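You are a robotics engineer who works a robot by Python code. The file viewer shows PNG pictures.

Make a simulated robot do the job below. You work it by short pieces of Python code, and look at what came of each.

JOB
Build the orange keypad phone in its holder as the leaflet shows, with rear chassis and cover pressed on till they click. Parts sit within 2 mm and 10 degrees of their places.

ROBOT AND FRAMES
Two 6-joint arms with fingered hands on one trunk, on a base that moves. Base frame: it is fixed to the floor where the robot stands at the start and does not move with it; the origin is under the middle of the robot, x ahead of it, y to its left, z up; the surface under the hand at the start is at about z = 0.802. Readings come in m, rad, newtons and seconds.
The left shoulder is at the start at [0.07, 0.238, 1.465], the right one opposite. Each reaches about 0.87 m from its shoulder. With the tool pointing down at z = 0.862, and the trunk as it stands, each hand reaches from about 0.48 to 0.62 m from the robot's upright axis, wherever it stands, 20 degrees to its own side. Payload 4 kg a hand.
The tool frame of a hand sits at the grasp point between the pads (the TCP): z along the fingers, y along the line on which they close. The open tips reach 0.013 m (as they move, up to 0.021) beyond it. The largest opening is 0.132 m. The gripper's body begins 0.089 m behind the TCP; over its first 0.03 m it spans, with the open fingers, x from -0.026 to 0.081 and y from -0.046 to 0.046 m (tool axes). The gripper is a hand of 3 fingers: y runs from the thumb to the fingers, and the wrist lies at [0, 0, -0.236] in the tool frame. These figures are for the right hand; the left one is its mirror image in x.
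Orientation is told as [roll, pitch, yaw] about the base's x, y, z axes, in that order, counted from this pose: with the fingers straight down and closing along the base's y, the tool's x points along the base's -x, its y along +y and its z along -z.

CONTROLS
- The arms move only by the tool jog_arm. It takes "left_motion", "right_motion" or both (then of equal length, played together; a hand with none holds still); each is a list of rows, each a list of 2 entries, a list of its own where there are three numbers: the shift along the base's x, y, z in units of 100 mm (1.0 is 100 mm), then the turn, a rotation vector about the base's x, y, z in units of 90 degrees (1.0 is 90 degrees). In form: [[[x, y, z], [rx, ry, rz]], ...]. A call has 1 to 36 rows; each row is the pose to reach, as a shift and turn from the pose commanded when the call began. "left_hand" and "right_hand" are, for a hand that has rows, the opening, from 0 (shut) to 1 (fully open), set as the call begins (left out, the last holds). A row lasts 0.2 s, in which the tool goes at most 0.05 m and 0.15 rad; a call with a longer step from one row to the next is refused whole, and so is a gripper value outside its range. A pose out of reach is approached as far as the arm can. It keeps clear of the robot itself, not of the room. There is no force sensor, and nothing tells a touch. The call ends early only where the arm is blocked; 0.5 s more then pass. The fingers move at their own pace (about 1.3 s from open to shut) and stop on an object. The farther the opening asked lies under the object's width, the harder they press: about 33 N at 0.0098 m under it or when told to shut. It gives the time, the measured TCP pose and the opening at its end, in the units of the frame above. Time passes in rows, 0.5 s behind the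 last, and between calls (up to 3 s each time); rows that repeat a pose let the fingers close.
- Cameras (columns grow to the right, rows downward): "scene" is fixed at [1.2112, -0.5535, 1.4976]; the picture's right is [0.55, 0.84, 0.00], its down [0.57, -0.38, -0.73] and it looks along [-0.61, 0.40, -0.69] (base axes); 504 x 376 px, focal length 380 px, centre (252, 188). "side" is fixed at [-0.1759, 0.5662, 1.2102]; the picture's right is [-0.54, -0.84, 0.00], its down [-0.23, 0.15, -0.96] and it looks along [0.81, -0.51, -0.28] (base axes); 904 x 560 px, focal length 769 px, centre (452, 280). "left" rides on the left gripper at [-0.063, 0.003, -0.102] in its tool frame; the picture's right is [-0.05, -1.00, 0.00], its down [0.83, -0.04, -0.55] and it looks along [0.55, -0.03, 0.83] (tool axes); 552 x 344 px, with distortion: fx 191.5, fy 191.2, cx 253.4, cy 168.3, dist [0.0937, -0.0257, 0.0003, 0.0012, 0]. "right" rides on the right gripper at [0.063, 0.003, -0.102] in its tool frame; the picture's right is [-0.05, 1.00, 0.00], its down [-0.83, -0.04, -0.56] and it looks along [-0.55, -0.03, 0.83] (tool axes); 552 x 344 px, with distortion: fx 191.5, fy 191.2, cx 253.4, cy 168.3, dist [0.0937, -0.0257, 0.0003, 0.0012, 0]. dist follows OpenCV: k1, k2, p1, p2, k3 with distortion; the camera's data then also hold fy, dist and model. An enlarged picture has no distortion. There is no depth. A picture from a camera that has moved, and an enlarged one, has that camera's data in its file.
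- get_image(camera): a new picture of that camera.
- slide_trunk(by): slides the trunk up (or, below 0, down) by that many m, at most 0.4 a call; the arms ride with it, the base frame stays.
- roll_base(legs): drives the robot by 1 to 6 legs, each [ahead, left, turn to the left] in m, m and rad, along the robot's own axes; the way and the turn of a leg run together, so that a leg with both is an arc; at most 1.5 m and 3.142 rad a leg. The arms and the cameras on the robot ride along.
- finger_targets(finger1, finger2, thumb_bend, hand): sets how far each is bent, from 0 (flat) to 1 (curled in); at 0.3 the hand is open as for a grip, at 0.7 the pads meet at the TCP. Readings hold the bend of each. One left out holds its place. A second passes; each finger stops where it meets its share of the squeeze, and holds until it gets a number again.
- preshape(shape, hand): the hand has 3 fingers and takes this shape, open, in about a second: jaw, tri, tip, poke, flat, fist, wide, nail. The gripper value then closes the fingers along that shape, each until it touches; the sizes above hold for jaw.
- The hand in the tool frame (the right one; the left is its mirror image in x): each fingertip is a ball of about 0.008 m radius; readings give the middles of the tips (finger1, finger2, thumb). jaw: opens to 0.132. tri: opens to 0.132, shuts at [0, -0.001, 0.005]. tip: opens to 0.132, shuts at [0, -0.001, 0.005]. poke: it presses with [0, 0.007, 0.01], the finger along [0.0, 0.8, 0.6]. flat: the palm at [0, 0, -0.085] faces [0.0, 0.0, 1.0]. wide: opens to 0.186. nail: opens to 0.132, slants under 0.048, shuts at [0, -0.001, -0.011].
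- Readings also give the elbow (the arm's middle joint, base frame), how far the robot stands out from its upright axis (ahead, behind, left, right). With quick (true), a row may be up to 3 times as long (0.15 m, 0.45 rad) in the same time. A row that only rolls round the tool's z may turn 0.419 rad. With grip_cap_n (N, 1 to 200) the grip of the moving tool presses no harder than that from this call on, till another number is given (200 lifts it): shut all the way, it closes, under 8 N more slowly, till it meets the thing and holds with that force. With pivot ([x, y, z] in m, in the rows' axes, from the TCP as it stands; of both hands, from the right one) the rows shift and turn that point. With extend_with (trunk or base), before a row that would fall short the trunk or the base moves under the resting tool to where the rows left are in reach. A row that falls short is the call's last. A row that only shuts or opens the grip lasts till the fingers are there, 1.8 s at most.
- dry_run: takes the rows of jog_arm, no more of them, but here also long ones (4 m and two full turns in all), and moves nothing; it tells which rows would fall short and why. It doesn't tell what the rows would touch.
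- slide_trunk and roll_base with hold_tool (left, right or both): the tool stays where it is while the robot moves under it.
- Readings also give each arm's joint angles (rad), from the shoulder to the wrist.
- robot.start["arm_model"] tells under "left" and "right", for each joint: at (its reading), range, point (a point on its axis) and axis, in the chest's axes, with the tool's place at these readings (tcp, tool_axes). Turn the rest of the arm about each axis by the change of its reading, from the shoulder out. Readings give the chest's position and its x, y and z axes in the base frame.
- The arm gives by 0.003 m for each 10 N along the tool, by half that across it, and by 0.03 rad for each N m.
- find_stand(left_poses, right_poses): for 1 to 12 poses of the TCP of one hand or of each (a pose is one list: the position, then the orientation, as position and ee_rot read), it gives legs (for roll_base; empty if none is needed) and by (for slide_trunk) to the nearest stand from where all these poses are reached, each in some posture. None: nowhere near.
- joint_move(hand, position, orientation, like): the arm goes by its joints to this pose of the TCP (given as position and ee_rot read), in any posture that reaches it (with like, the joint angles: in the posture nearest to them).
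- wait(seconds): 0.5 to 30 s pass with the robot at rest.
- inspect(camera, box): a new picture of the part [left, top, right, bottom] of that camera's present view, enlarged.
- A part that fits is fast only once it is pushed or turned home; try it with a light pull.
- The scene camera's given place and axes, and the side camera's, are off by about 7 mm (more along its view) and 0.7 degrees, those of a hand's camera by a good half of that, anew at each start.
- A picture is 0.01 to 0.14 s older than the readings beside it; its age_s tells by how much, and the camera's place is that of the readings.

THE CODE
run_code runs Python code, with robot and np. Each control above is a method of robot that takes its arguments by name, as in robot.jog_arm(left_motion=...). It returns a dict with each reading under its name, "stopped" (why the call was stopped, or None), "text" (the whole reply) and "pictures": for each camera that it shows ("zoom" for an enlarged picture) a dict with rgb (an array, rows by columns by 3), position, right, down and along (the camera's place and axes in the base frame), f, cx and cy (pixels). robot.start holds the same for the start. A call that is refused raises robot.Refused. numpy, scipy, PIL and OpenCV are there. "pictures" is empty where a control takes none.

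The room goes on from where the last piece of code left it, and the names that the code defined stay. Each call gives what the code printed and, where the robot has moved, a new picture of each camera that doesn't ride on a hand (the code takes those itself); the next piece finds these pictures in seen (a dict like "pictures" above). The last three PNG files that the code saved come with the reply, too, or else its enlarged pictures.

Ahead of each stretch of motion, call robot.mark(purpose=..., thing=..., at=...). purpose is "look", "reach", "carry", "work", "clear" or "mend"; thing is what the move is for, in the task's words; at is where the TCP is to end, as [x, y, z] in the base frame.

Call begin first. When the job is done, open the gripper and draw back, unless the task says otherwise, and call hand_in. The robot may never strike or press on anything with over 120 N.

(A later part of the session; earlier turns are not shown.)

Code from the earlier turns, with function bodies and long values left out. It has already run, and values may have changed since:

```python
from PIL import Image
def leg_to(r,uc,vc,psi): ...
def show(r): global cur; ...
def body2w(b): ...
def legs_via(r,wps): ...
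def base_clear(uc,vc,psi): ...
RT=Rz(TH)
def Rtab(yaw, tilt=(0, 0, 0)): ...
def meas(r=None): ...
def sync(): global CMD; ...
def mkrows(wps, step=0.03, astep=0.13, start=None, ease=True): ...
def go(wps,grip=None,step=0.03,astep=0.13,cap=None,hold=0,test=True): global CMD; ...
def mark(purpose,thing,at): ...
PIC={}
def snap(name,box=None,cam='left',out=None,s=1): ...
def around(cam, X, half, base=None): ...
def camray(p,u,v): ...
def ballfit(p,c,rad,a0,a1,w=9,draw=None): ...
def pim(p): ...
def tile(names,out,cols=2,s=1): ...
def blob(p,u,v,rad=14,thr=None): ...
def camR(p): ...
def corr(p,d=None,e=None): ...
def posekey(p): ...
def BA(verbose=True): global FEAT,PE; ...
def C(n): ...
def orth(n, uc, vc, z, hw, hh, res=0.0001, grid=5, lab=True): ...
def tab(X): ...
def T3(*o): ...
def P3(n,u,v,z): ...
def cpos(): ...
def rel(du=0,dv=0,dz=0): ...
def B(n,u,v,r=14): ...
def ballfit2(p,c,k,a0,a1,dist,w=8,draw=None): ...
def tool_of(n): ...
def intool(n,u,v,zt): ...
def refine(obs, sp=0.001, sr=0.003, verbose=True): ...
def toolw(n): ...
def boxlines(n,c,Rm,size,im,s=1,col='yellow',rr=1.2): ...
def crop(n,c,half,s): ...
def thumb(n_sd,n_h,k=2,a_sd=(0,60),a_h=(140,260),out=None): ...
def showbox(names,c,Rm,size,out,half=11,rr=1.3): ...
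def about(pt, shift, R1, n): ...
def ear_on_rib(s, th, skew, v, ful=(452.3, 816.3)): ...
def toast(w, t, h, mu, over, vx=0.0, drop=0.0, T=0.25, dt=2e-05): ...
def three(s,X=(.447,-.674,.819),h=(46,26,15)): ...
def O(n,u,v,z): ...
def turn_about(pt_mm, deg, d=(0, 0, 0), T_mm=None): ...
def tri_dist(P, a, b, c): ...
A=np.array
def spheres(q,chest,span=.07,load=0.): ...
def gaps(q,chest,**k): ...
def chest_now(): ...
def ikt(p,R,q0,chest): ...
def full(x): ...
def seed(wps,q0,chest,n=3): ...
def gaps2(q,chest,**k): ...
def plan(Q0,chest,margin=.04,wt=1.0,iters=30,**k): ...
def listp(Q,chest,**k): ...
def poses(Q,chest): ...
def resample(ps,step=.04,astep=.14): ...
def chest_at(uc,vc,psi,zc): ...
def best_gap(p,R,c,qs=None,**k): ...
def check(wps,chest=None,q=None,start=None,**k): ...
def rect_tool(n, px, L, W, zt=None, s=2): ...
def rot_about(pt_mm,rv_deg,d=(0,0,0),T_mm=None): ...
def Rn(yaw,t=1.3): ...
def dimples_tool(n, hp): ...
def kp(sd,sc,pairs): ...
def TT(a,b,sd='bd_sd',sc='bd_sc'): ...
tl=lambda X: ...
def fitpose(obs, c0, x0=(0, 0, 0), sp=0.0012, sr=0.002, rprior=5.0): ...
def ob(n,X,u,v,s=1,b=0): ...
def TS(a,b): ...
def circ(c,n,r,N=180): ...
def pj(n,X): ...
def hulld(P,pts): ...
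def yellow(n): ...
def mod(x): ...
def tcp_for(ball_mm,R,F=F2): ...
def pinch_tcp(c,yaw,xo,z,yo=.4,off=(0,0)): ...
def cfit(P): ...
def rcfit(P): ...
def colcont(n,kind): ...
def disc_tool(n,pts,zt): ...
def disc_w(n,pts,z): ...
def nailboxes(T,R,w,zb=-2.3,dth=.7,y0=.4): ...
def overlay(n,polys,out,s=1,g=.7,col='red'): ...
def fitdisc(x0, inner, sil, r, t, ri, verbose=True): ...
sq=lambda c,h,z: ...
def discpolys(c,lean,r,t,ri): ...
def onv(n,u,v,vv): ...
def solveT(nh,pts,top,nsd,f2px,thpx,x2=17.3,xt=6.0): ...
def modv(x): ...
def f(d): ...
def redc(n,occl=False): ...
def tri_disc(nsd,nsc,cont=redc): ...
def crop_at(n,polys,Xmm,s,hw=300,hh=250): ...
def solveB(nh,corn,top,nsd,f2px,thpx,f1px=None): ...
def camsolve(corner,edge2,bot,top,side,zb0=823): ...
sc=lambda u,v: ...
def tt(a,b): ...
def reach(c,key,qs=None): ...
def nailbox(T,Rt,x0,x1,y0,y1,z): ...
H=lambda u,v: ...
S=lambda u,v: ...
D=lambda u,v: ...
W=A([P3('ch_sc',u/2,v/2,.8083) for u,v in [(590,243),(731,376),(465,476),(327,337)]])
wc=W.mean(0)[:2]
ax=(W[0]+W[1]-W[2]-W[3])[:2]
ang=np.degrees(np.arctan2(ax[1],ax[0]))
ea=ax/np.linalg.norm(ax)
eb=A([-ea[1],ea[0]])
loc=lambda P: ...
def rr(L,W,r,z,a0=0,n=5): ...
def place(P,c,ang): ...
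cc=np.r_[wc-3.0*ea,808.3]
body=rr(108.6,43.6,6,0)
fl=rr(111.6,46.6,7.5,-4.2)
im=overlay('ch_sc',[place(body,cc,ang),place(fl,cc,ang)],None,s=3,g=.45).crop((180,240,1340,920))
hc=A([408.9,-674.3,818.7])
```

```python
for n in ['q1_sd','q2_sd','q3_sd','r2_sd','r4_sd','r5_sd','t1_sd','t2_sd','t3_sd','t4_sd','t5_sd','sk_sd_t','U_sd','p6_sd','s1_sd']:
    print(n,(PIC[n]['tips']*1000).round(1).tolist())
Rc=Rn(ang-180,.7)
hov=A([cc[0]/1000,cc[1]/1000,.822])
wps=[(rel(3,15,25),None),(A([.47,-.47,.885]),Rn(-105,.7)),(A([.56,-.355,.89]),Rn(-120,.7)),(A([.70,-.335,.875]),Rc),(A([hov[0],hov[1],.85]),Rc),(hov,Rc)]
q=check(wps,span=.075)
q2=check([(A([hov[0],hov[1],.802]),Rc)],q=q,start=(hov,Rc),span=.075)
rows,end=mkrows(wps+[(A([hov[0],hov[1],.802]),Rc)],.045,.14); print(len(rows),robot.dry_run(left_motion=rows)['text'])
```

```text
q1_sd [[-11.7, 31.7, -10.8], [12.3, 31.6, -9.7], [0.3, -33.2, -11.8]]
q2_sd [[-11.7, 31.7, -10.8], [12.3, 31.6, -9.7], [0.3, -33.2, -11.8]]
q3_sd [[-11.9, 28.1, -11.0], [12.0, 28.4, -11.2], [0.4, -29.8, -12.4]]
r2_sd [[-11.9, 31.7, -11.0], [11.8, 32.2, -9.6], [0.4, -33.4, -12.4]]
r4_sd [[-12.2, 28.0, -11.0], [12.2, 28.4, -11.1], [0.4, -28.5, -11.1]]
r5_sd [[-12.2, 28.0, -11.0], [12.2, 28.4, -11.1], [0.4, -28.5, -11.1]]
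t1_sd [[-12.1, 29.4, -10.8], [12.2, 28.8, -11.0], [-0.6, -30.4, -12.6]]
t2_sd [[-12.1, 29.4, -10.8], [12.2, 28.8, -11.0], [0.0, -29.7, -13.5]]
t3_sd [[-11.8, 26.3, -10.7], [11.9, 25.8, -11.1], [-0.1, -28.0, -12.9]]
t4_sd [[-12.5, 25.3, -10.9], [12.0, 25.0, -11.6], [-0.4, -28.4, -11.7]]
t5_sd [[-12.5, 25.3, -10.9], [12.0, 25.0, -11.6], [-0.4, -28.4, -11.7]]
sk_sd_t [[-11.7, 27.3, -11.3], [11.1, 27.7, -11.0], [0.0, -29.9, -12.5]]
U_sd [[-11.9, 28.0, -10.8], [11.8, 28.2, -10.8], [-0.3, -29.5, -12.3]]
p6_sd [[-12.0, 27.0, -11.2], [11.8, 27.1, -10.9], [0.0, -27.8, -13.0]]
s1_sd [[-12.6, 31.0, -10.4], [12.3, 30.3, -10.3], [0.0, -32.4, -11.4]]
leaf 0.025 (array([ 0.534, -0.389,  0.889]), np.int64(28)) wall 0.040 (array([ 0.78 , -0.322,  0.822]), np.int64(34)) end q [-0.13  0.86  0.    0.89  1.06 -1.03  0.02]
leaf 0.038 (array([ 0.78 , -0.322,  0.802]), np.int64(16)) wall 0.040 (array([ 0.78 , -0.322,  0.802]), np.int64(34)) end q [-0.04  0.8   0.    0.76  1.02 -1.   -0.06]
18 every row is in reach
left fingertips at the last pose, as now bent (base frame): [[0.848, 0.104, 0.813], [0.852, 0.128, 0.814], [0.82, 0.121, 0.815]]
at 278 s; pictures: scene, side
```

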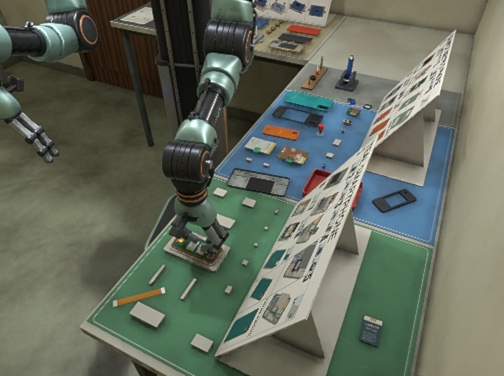

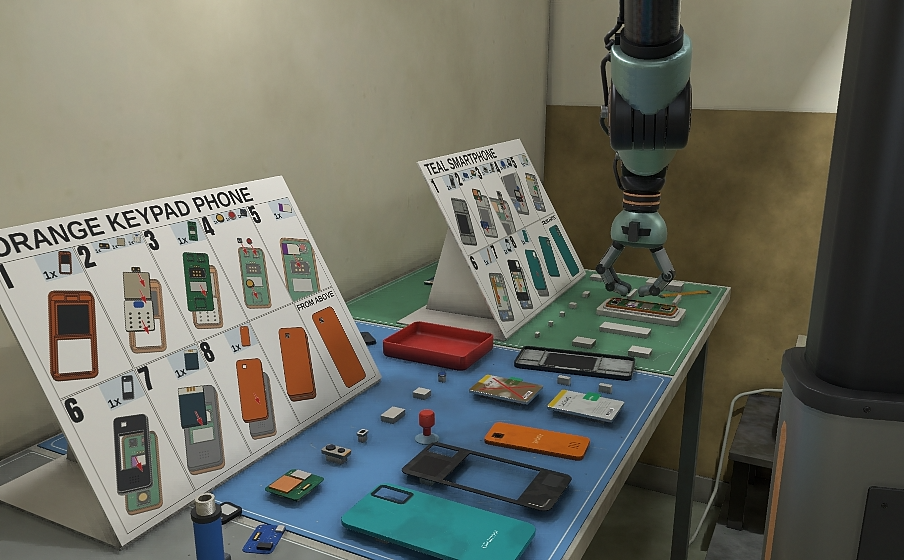

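```python
hov=A([cc[0]/1000+.0005,cc[1]/1000,.814])
wps=[(rel(3,20,22),None),(A([.46,-.45,.88]),Rn(-108,.7)),(A([.545,-.34,.885]),Rn(-124,.7)),(A([.70,-.33,.875]),Rc),(A([hov[0]-.004,hov[1],.845]),Rc),(hov,Rc)]
q=check(wps,span=.075)
mark('reach','rear chassis',[hov[0],hov[1],.803])
go(wps,grip=.345,step=.04,cap=8,hold=1)
snap('v1',[130,50,390,212],'left','v1.png',2)
snap('v1sc',around('scene',[.78,-.322,.812],36),'scene','v1sc.png',2)
```

```text
leaf 0.036 (array([ 0.765, -0.324,  0.85 ]), np.int64(40)) wall 0.040 (array([ 0.781, -0.322,  0.814]), np.int64(34)) end q [-0.09  0.84  0.    0.83  1.04 -1.02 -0.01]
t 283.6 stopped None | base uv [ 0.0762 -0.2225] psi -75.12 chest [ 0.0815 -0.2211  1.4422]
 L uv [ 0.7807 -0.3242  0.8153] rpy [   0.6875    0.0573 -129.9509] w 0.0437 q [-0.115, 0.845, 0.0, 0.871, 1.042, -1.019, 0.017]
 tips [[-0.0117, 0.0303, -0.0113], [0.0125, 0.0299, -0.0113], [0.0, -0.0319, -0.0123]] [0.6, 0.6, 0.42] nail
 cmd-meas mm [ 0.1285  1.8384 -1.3   ] rows 20
at 284 s; pictures: scene, side, v1.png, v1sc.png
```

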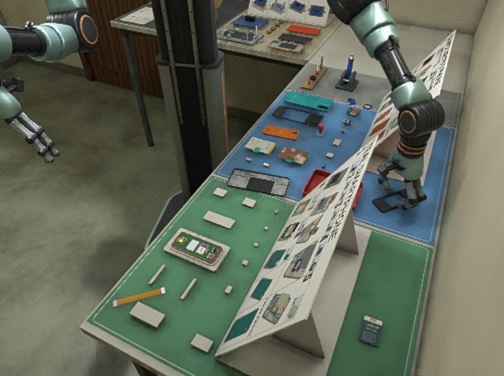

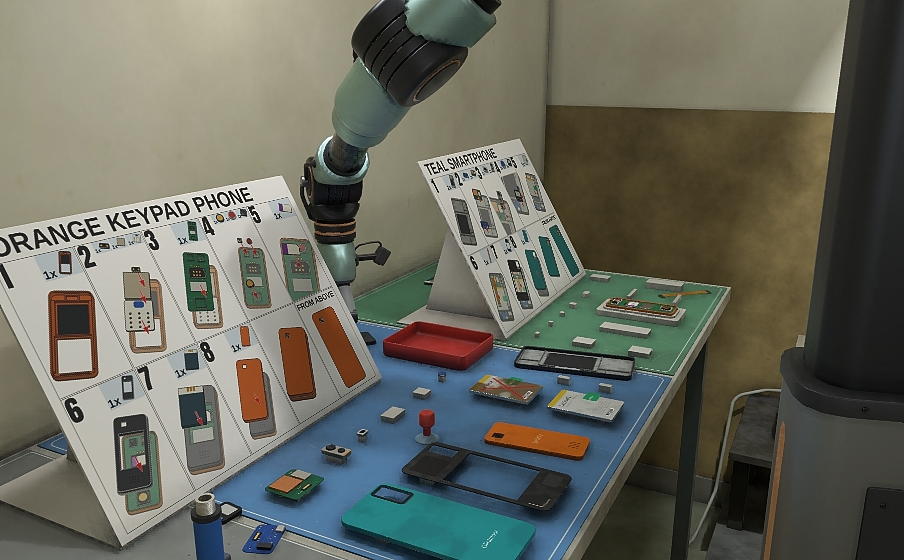

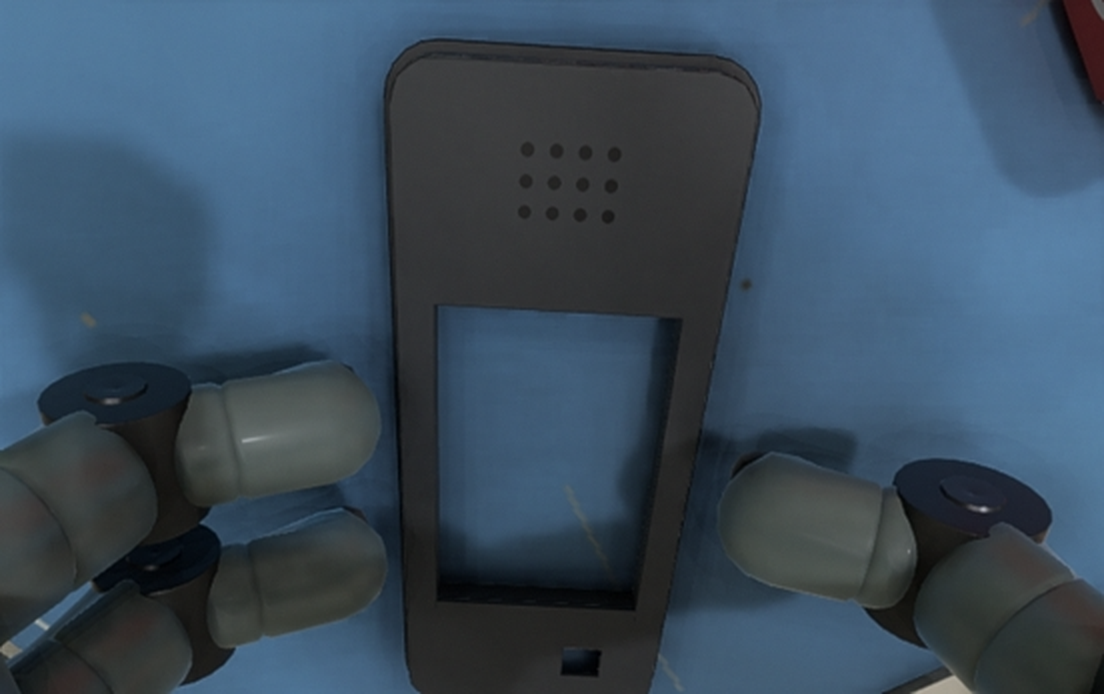

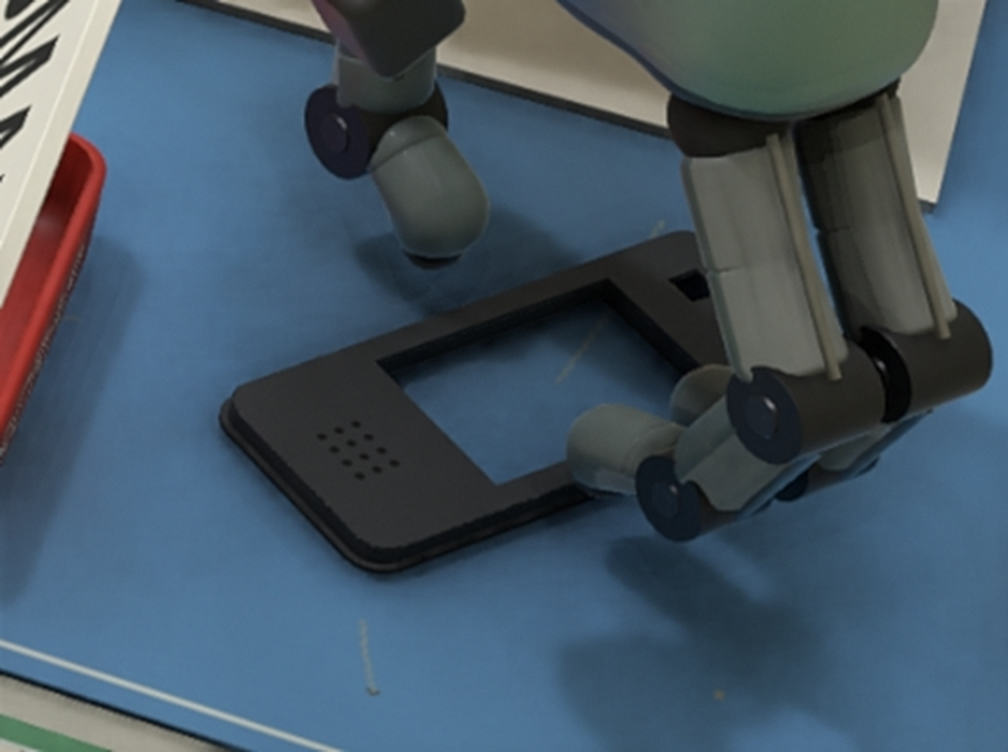

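```python
P=rect_tool('v1',[(436,305),(438,601),(635,610),(684,319)],53.3,34.3); print(P.round(2))
zt=P[0,2]
print('spk',[intool('v1',u/2,v/2,zt).round(2) for u,v in [(527,150),(615,155),(524,212),(608,217)]])
print('cam',[intool('v1',u/2,v/2,zt).round(2) for u,v in [(562,647),(601,649),(561,674),(598,676)]])
print('edges',[intool('v1',u/2,v/2,zt).round(2) for u,v in [(560,63),(390,110),(753,130),(396,360),(712,360)]])
print('flange',[intool('v1',u/2,v/2,zt+4.3).round(2) for u,v in [(560,46),(385,110),(760,130)]])
refine([('v1',W[2],436/2,305/2),('v1',W[1],438/2,601/2),('v1',W[0],635/2,610/2),('v1',W[3],684/2,319/2),('v1',[747.25,-352.95,808.3],615/2,155/2),('v1',[755.57,-360.14,808.3],527/2,150/2)])
T,R=tool_of('v1'); print('tool',RT.T@T*1000,cpos()*1000)
```

```text
centre [ 4.94 -0.38  6.28] size 53.18 34.29 len axis -89.55 wid axis -179.48
[[-21.82  16.59   6.28]
 [ 31.38  16.94   6.28]
 [ 31.67 -17.28   6.28]
 [-21.48 -17.78   6.28]]
spk [array([-42.42,   5.02,   6.28]), array([-42.36,  -5.96,   6.28]), array([-34.88,   5.06,   6.28]), array([-34.78,  -5.85,   6.28])]
cam [array([41.04, -5.22,  6.28]), array([ 41.17, -12.27,   6.28]), array([47.79, -5.51,  6.28]), array([ 47.95, -12.37,   6.28])]
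edges [array([-52.22,   1.59,   6.28]), array([-46.17,  21.85,   6.28]), array([-46.05, -22.55,   6.28]), array([-13.35,  22.42,   6.28]), array([-15.57, -22.69,   6.28])]
flange [array([-53.61,   1.57,  10.58]), array([-45.46,  23.11,  10.58]), array([-45.41, -24.53,  10.58])]
pose fix [-1.73 -0.3  -0.94] [-0.02  0.01  0.03] res [-0.4  0.7  0.9 -0.3 -0.  -0.3 -0.8  0.2  0.3 -0.1  0.4 -0.7]
tool [ 780.7563 -324.081   816.0681] [ 780.7891 -322.4035  814.    ]
at 284 s; pictures: none, as the robot has not moved
```

```python
go([(rel(1.5,1.4,-6),None),(rel(1.5,1.4,-11.2),None)],step=.007,hold=1)
snap('v2',[130,50,390,212],'left','v2.png',2)
snap('v2sc',around('scene',[.775,-.325,.808],24),'scene'); overlay('v2sc',[],'v2sc.png',s=2,g=.6)
```

```text
t 285.0 stopped None | base uv [ 0.0762 -0.2225] psi -75.12 chest [ 0.0817 -0.2214  1.4422]
 L uv [ 0.7818 -0.3203  0.8039] rpy [   0.6303    0.1719 -129.8936] w 0.0437 q [-0.068, 0.817, 0.0, 0.791, 1.026, -1.002, -0.033]
 tips [[-0.0117, 0.0303, -0.0113], [0.0125, 0.0299, -0.0113], [0.0, -0.0319, -0.0123]] [0.6, 0.6, 0.42] nail
 cmd-meas mm [ 0.453  -0.7137 -1.1   ] rows 3
at 285 s; pictures: scene, side, v2.png, v2sc.png
```

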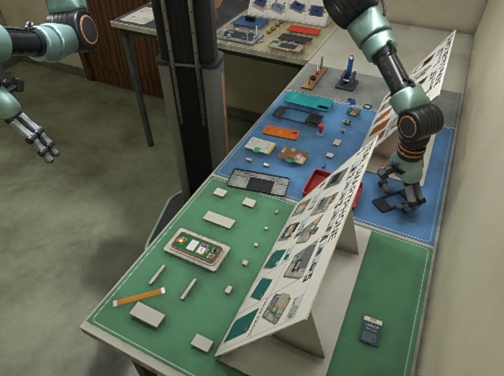

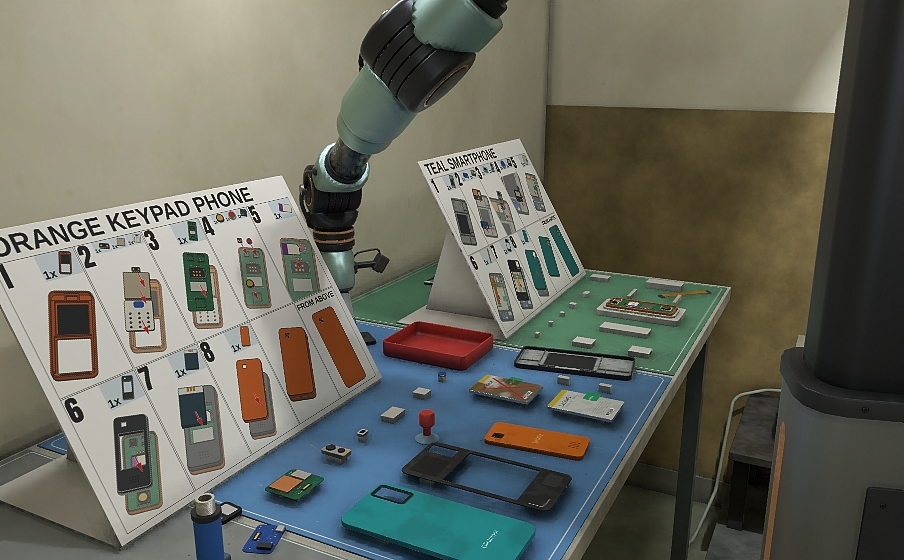

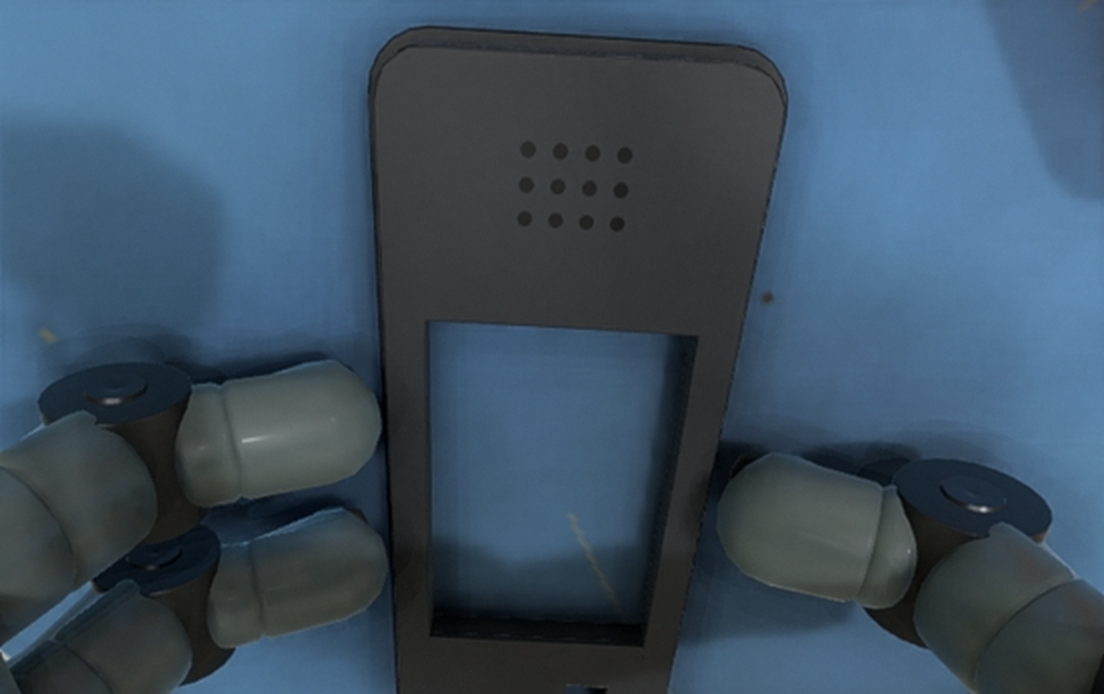

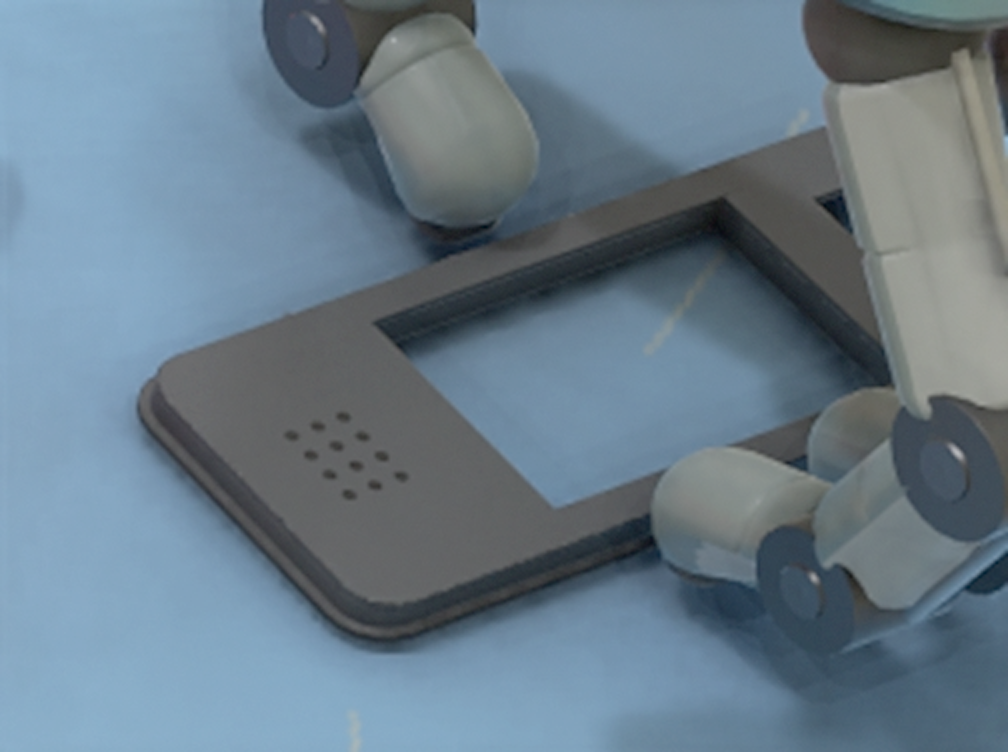

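```python
P=rect_tool('v2',[(426,321),(429,636),(645,646),(699,336)],53.3,34.3); print(P.round(2))
refine([('v2',W[2],426/2,321/2),('v2',W[1],429/2,636/2),('v2',W[0],645/2,646/2),('v2',W[3],699/2,336/2),('v2',[747.25,-352.95,808.3],625/2,156/2),('v2',[755.57,-360.14,808.3],528/2,150/2)])
T,R=tool_of('v2'); print('tool',RT.T@T*1000,cpos()*1000)
print('caps',T3(('v2sc',310/2,42/2),('v2',973/2,494/2)),T3(('v2sc',800/2,594/2),('v2',117/2,391/2)))
for z in (.806,.807,.808,.809): print(z,loc(P3('v2sc',460/2,242/2,z)),loc(P3('v2sc',700/2,586/2,z)))
```

```text
centre [ 2.81 -0.27 -4.94] size 53.11 34.60 len axis -89.61 wid axis -179.44
[[-23.9   16.75  -4.94]
 [ 29.17  17.31  -4.94]
 [ 29.55 -17.49  -4.94]
 [-23.6  -17.65  -4.94]]
pose fix [-1.36 -0.83 -0.96] [-0.01 -0.    0.05] res [-0.2  0.6  1.8  0.  -1.  -0.1 -0.6  0.3  0.4 -0.3 -0.  -0.8]
tool [ 781.8283 -321.8684  804.6912] [ 782.2891 -321.0035  802.8   ]
caps (array([ 734.45, -297.9 ,  821.91]), array([0.08, 0.08])) (array([ 805.71, -369.91,  823.86]), array([0.14, 0.14]))
0.806 [-5.85 26.03] [-17.54 -32.74]
0.807 [-6.72 25.3 ] [-18.39 -33.39]
0.808 [-7.59 24.57] [-19.24 -34.03]
0.809 [-8.46 23.84] [-20.1  -34.68]
at 285 s; pictures: none, as the robot has not moved
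```

```python
go([(rel(0,0,-.6),None)],grip=.255,cap=9,hold=3)
snap('v3',[130,50,390,212],'left','v3.png',2)
mark('carry','rear chassis',[.409,-.674,.819])
go([(rel(0,0,6),None),(rel(-1,0,16),None)],step=.008,hold=0)
snap('v4',[130,50,390,212],'left','v4.png',2)
snap('v4sc',around('scene',[.775,-.325,.820],30),'scene'); overlay('v4sc',[],'v4sc.png',s=2,g=.6)
```

```text
t 286.5 stopped None | base uv [ 0.0762 -0.2225] psi -75.12 chest [ 0.0814 -0.2213  1.4423]
 L uv [ 0.7815 -0.3232  0.8042] rpy [   0.7448    0.0573 -129.8936] w 0.0389 q [-0.059, 0.815, 0.0, 0.782, 1.025, -1.0, -0.04]
 tips [[-0.0125, 0.0265, -0.011], [0.0111, 0.028, -0.0109], [0.0001, -0.0281, -0.0125]] [0.62, 0.62, 0.46] nail
 cmd-meas mm [ 0.7946  2.2212 -2.    ] rows 4
t 287.5 stopped None | base uv [ 0.0762 -0.2225] psi -75.12 chest [ 0.0815 -0.2212  1.4422]
 L uv [ 0.7811 -0.3219  0.8184] rpy [   0.7448    0.1719 -129.8936] w 0.038 q [-0.134, 0.859, 0.0, 0.892, 1.056, -1.021, 0.028]
 tips [[-0.0125, 0.0265, -0.011], [0.0123, 0.0272, -0.011], [0.0001, -0.0281, -0.0125]] [0.62, 0.62, 0.46] nail
 cmd-meas mm [ 0.1972  0.9375 -0.2   ] rows 3
at 287 s; pictures: scene, side, v3.png, v4.png, v4sc.png
```

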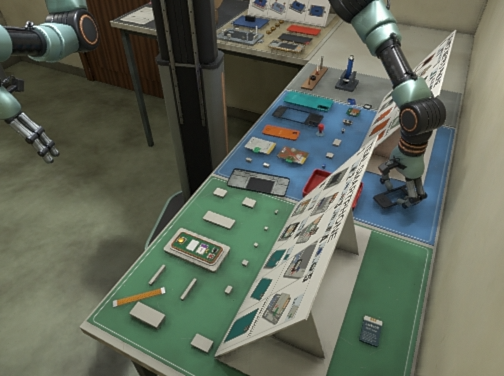

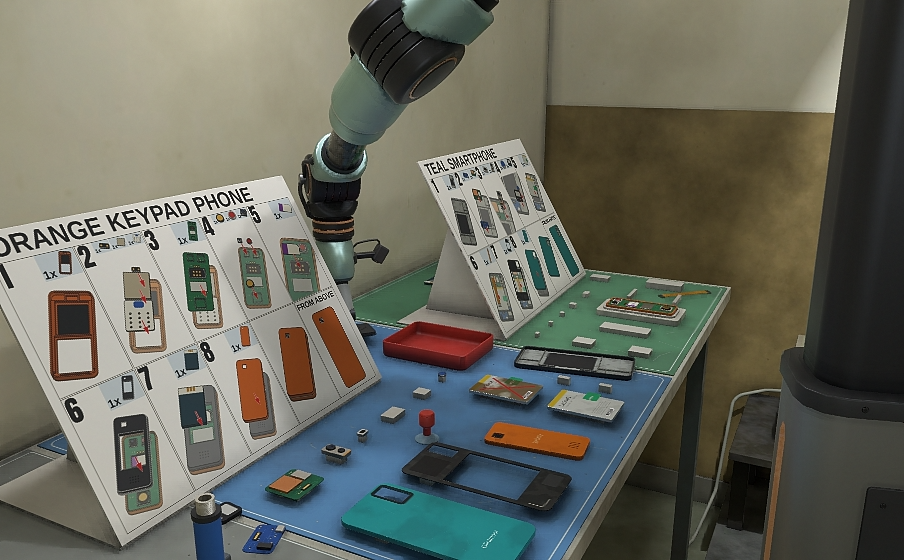

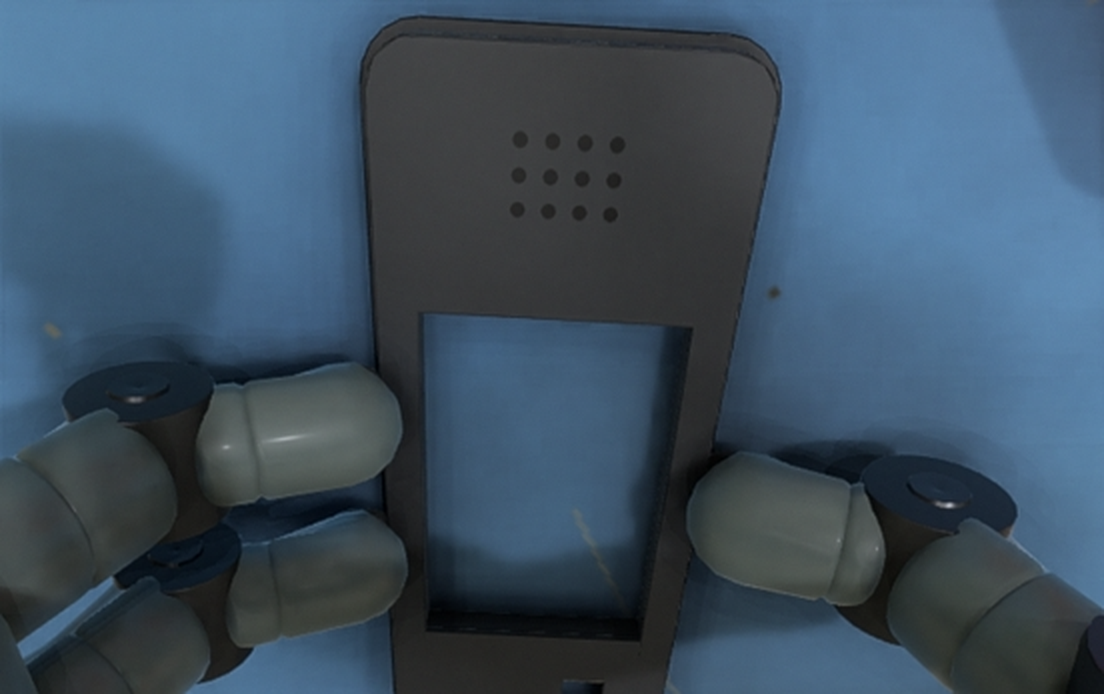

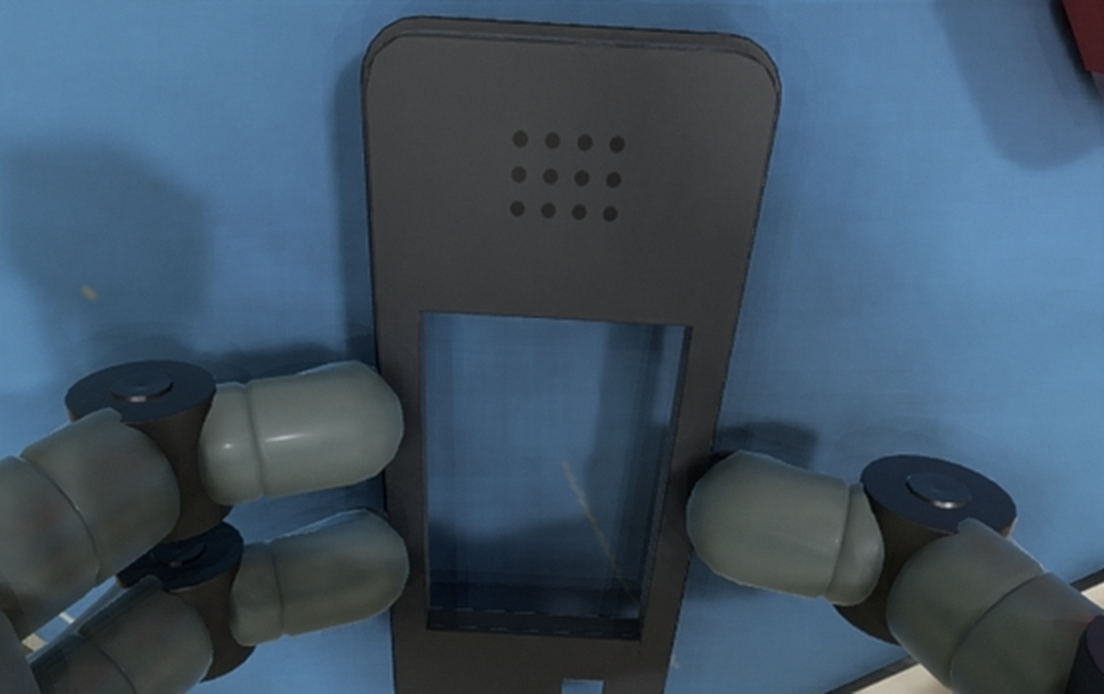

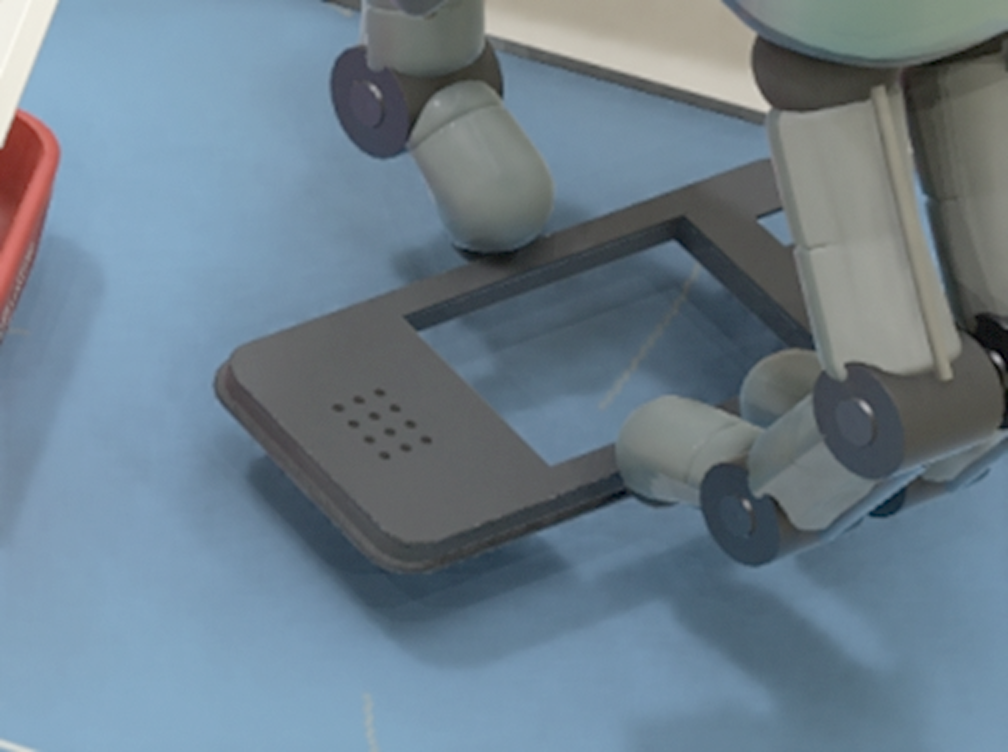

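```python
P=rect_tool('v4',[(418.5,311),(426,630),(641,640),(693,326)],53.3,34.3); print(P.round(2))
print('spk',[intool('v4',u/2,v/2,P[0,2]).round(2) for u,v in [(520,139),(618,145),(517,209),(610,214)]])
snap('h_sc',around('scene',[.409,-.674,.817],32),'scene'); snap('h_sd',around('side',[.409,-.674,.817],44),'side')
hc=A([409.1,-674.3,818.6])
overlay('h_sc',[place(rr(112,47,7,0),hc,0),place(rr(109,44,5.5,0),hc,0)],None,s=3,g=.6).save('o1.png')
overlay('h_sd',[place(rr(112,47,7,0),hc,0),place(rr(109,44,5.5,0),hc,0)],None,s=1.8,g=.6).crop((0,250,1627,800)).save('o2.png')
```

```text
centre [ 1.68  0.5  -4.72] size 53.24 34.47 len axis -89.94 wid axis -179.46
[[-25.08  17.68  -4.72]
 [ 28.11  17.79  -4.72]
 [ 28.48 -16.74  -4.72]
 [-24.8  -16.74  -4.72]]
spk [array([-45.63,   5.9 ,  -4.72]), array([-45.53,  -5.05,  -4.72]), array([-38.03,   5.93,  -4.72]), array([-37.99,  -4.92,  -4.72])]
at 287 s; pictures: o1.png, o2.png
```

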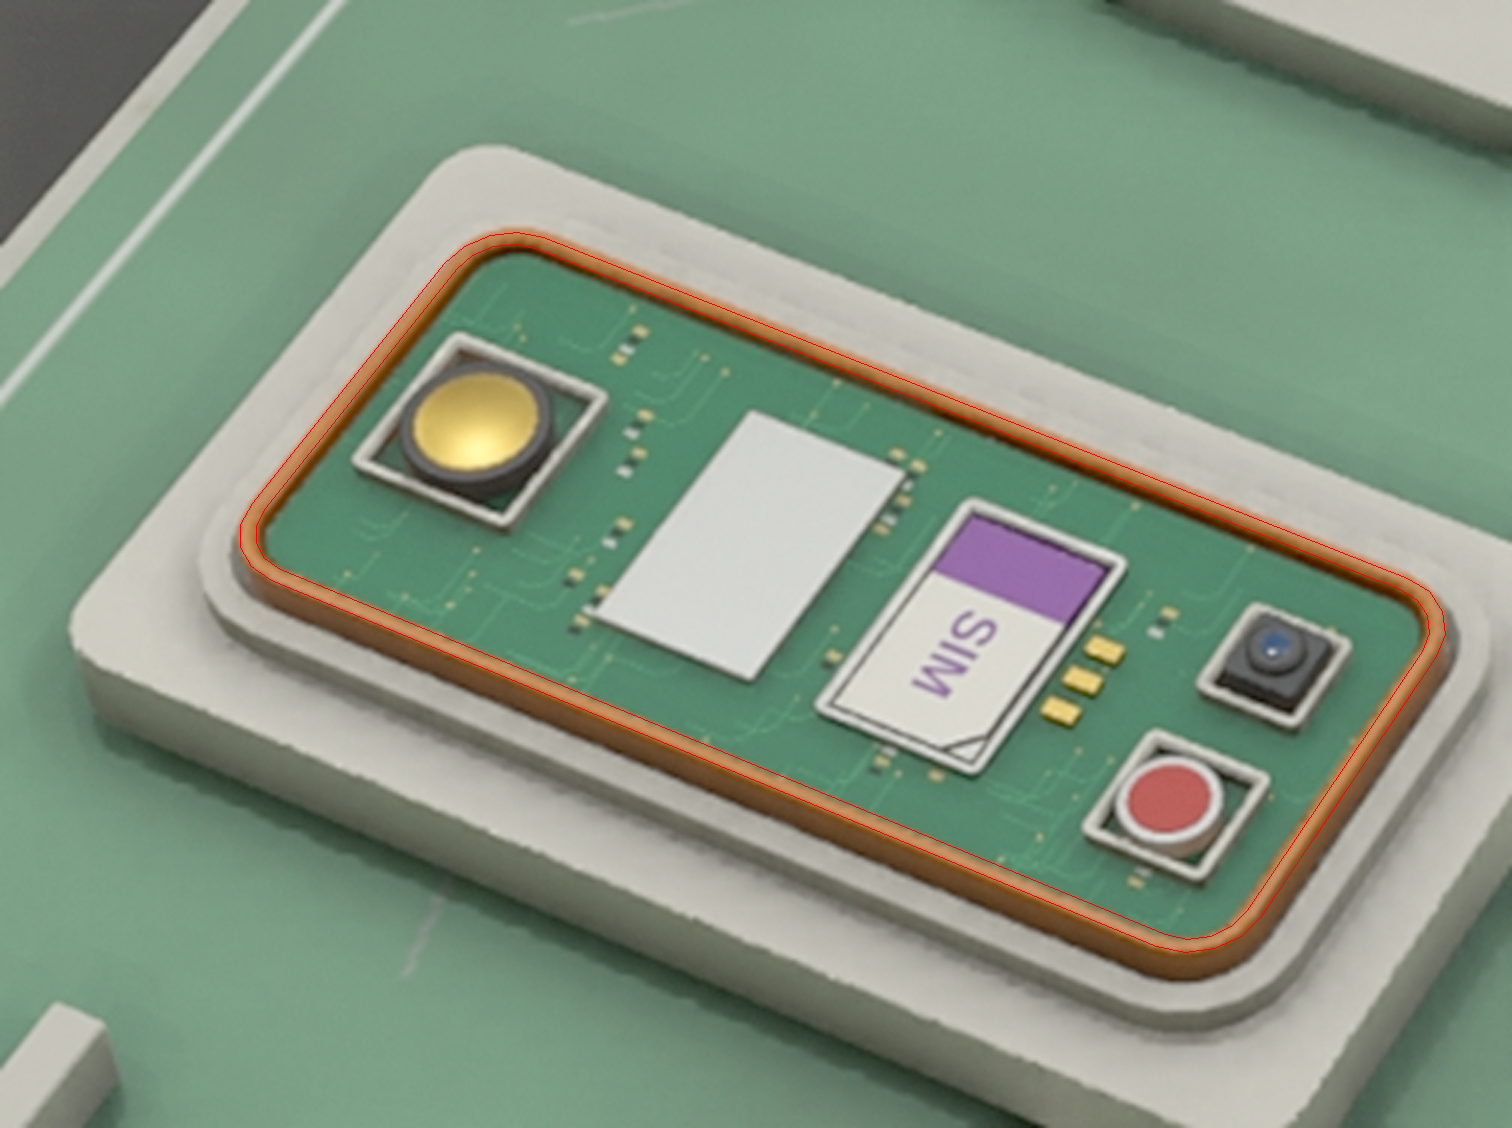

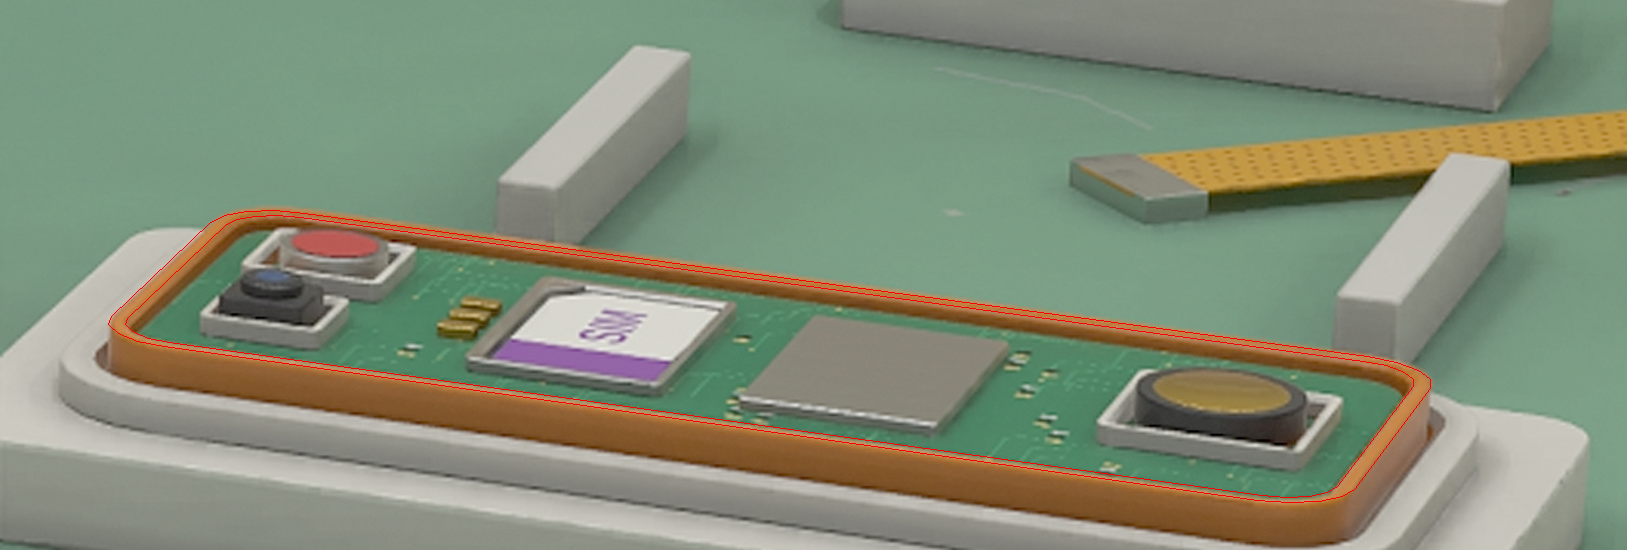

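```python
Rh=Rn(-180.1,.7)
e=A([.4098,-.6731])
wps=[(A([.775,-.323,.85]),None),(A([.70,-.33,.875]),Rc),(A([.545,-.34,.885]),Rn(-135,.7)),(A([.45,-.45,.88]),Rn(-160,.7)),(A([.412,-.645,.855]),Rh),(A([*e,.84]),Rh),(A([*e,.8255]),Rh)]
q=check(wps,span=.075)
go(wps,step=.035,hold=1)
snap('w1',[130,50,390,212],'left','w1.png',2)
snap('w1sc',around('scene',[.409,-.674,.822],32),'scene'); snap('w1sd',around('side',[.409,-.674,.822],44),'side')
overlay('w1sc',[],None,s=2.5,g=.55).save('o1.png'); overlay('w1sd',[],None,s=1.8,g=.55).crop((0,200,1627,800)).save('o2.png')
```

```text
leaf 0.036 (array([ 0.763, -0.324,  0.854]), np.int64(40)) wall 0.042 (array([ 0.778, -0.322,  0.833]), np.int64(34)) end q [ 0.4  -0.07  0.    0.96 -0.06 -1.34 -0.22]
t 292.5 stopped None | base uv [ 0.0762 -0.2225] psi -75.12 chest [ 0.08   -0.2227  1.4433]
 L uv [ 0.4086 -0.6762  0.8262] rpy [   0.3438    0.     -180.0274] w 0.032 q [0.391, -0.072, 0.0, 0.972, -0.066, -1.354, -0.22]
 tips [[-0.0121, 0.0237, -0.0103], [0.0117, 0.0243, -0.0111], [-0.0003, -0.0254, -0.0128]] [0.65, 0.65, 0.48] nail
 cmd-meas mm [ 1.242   3.1455 -0.7   ] rows 23
at 293 s; pictures: scene, side, w1.png, o1.png, o2.png
```

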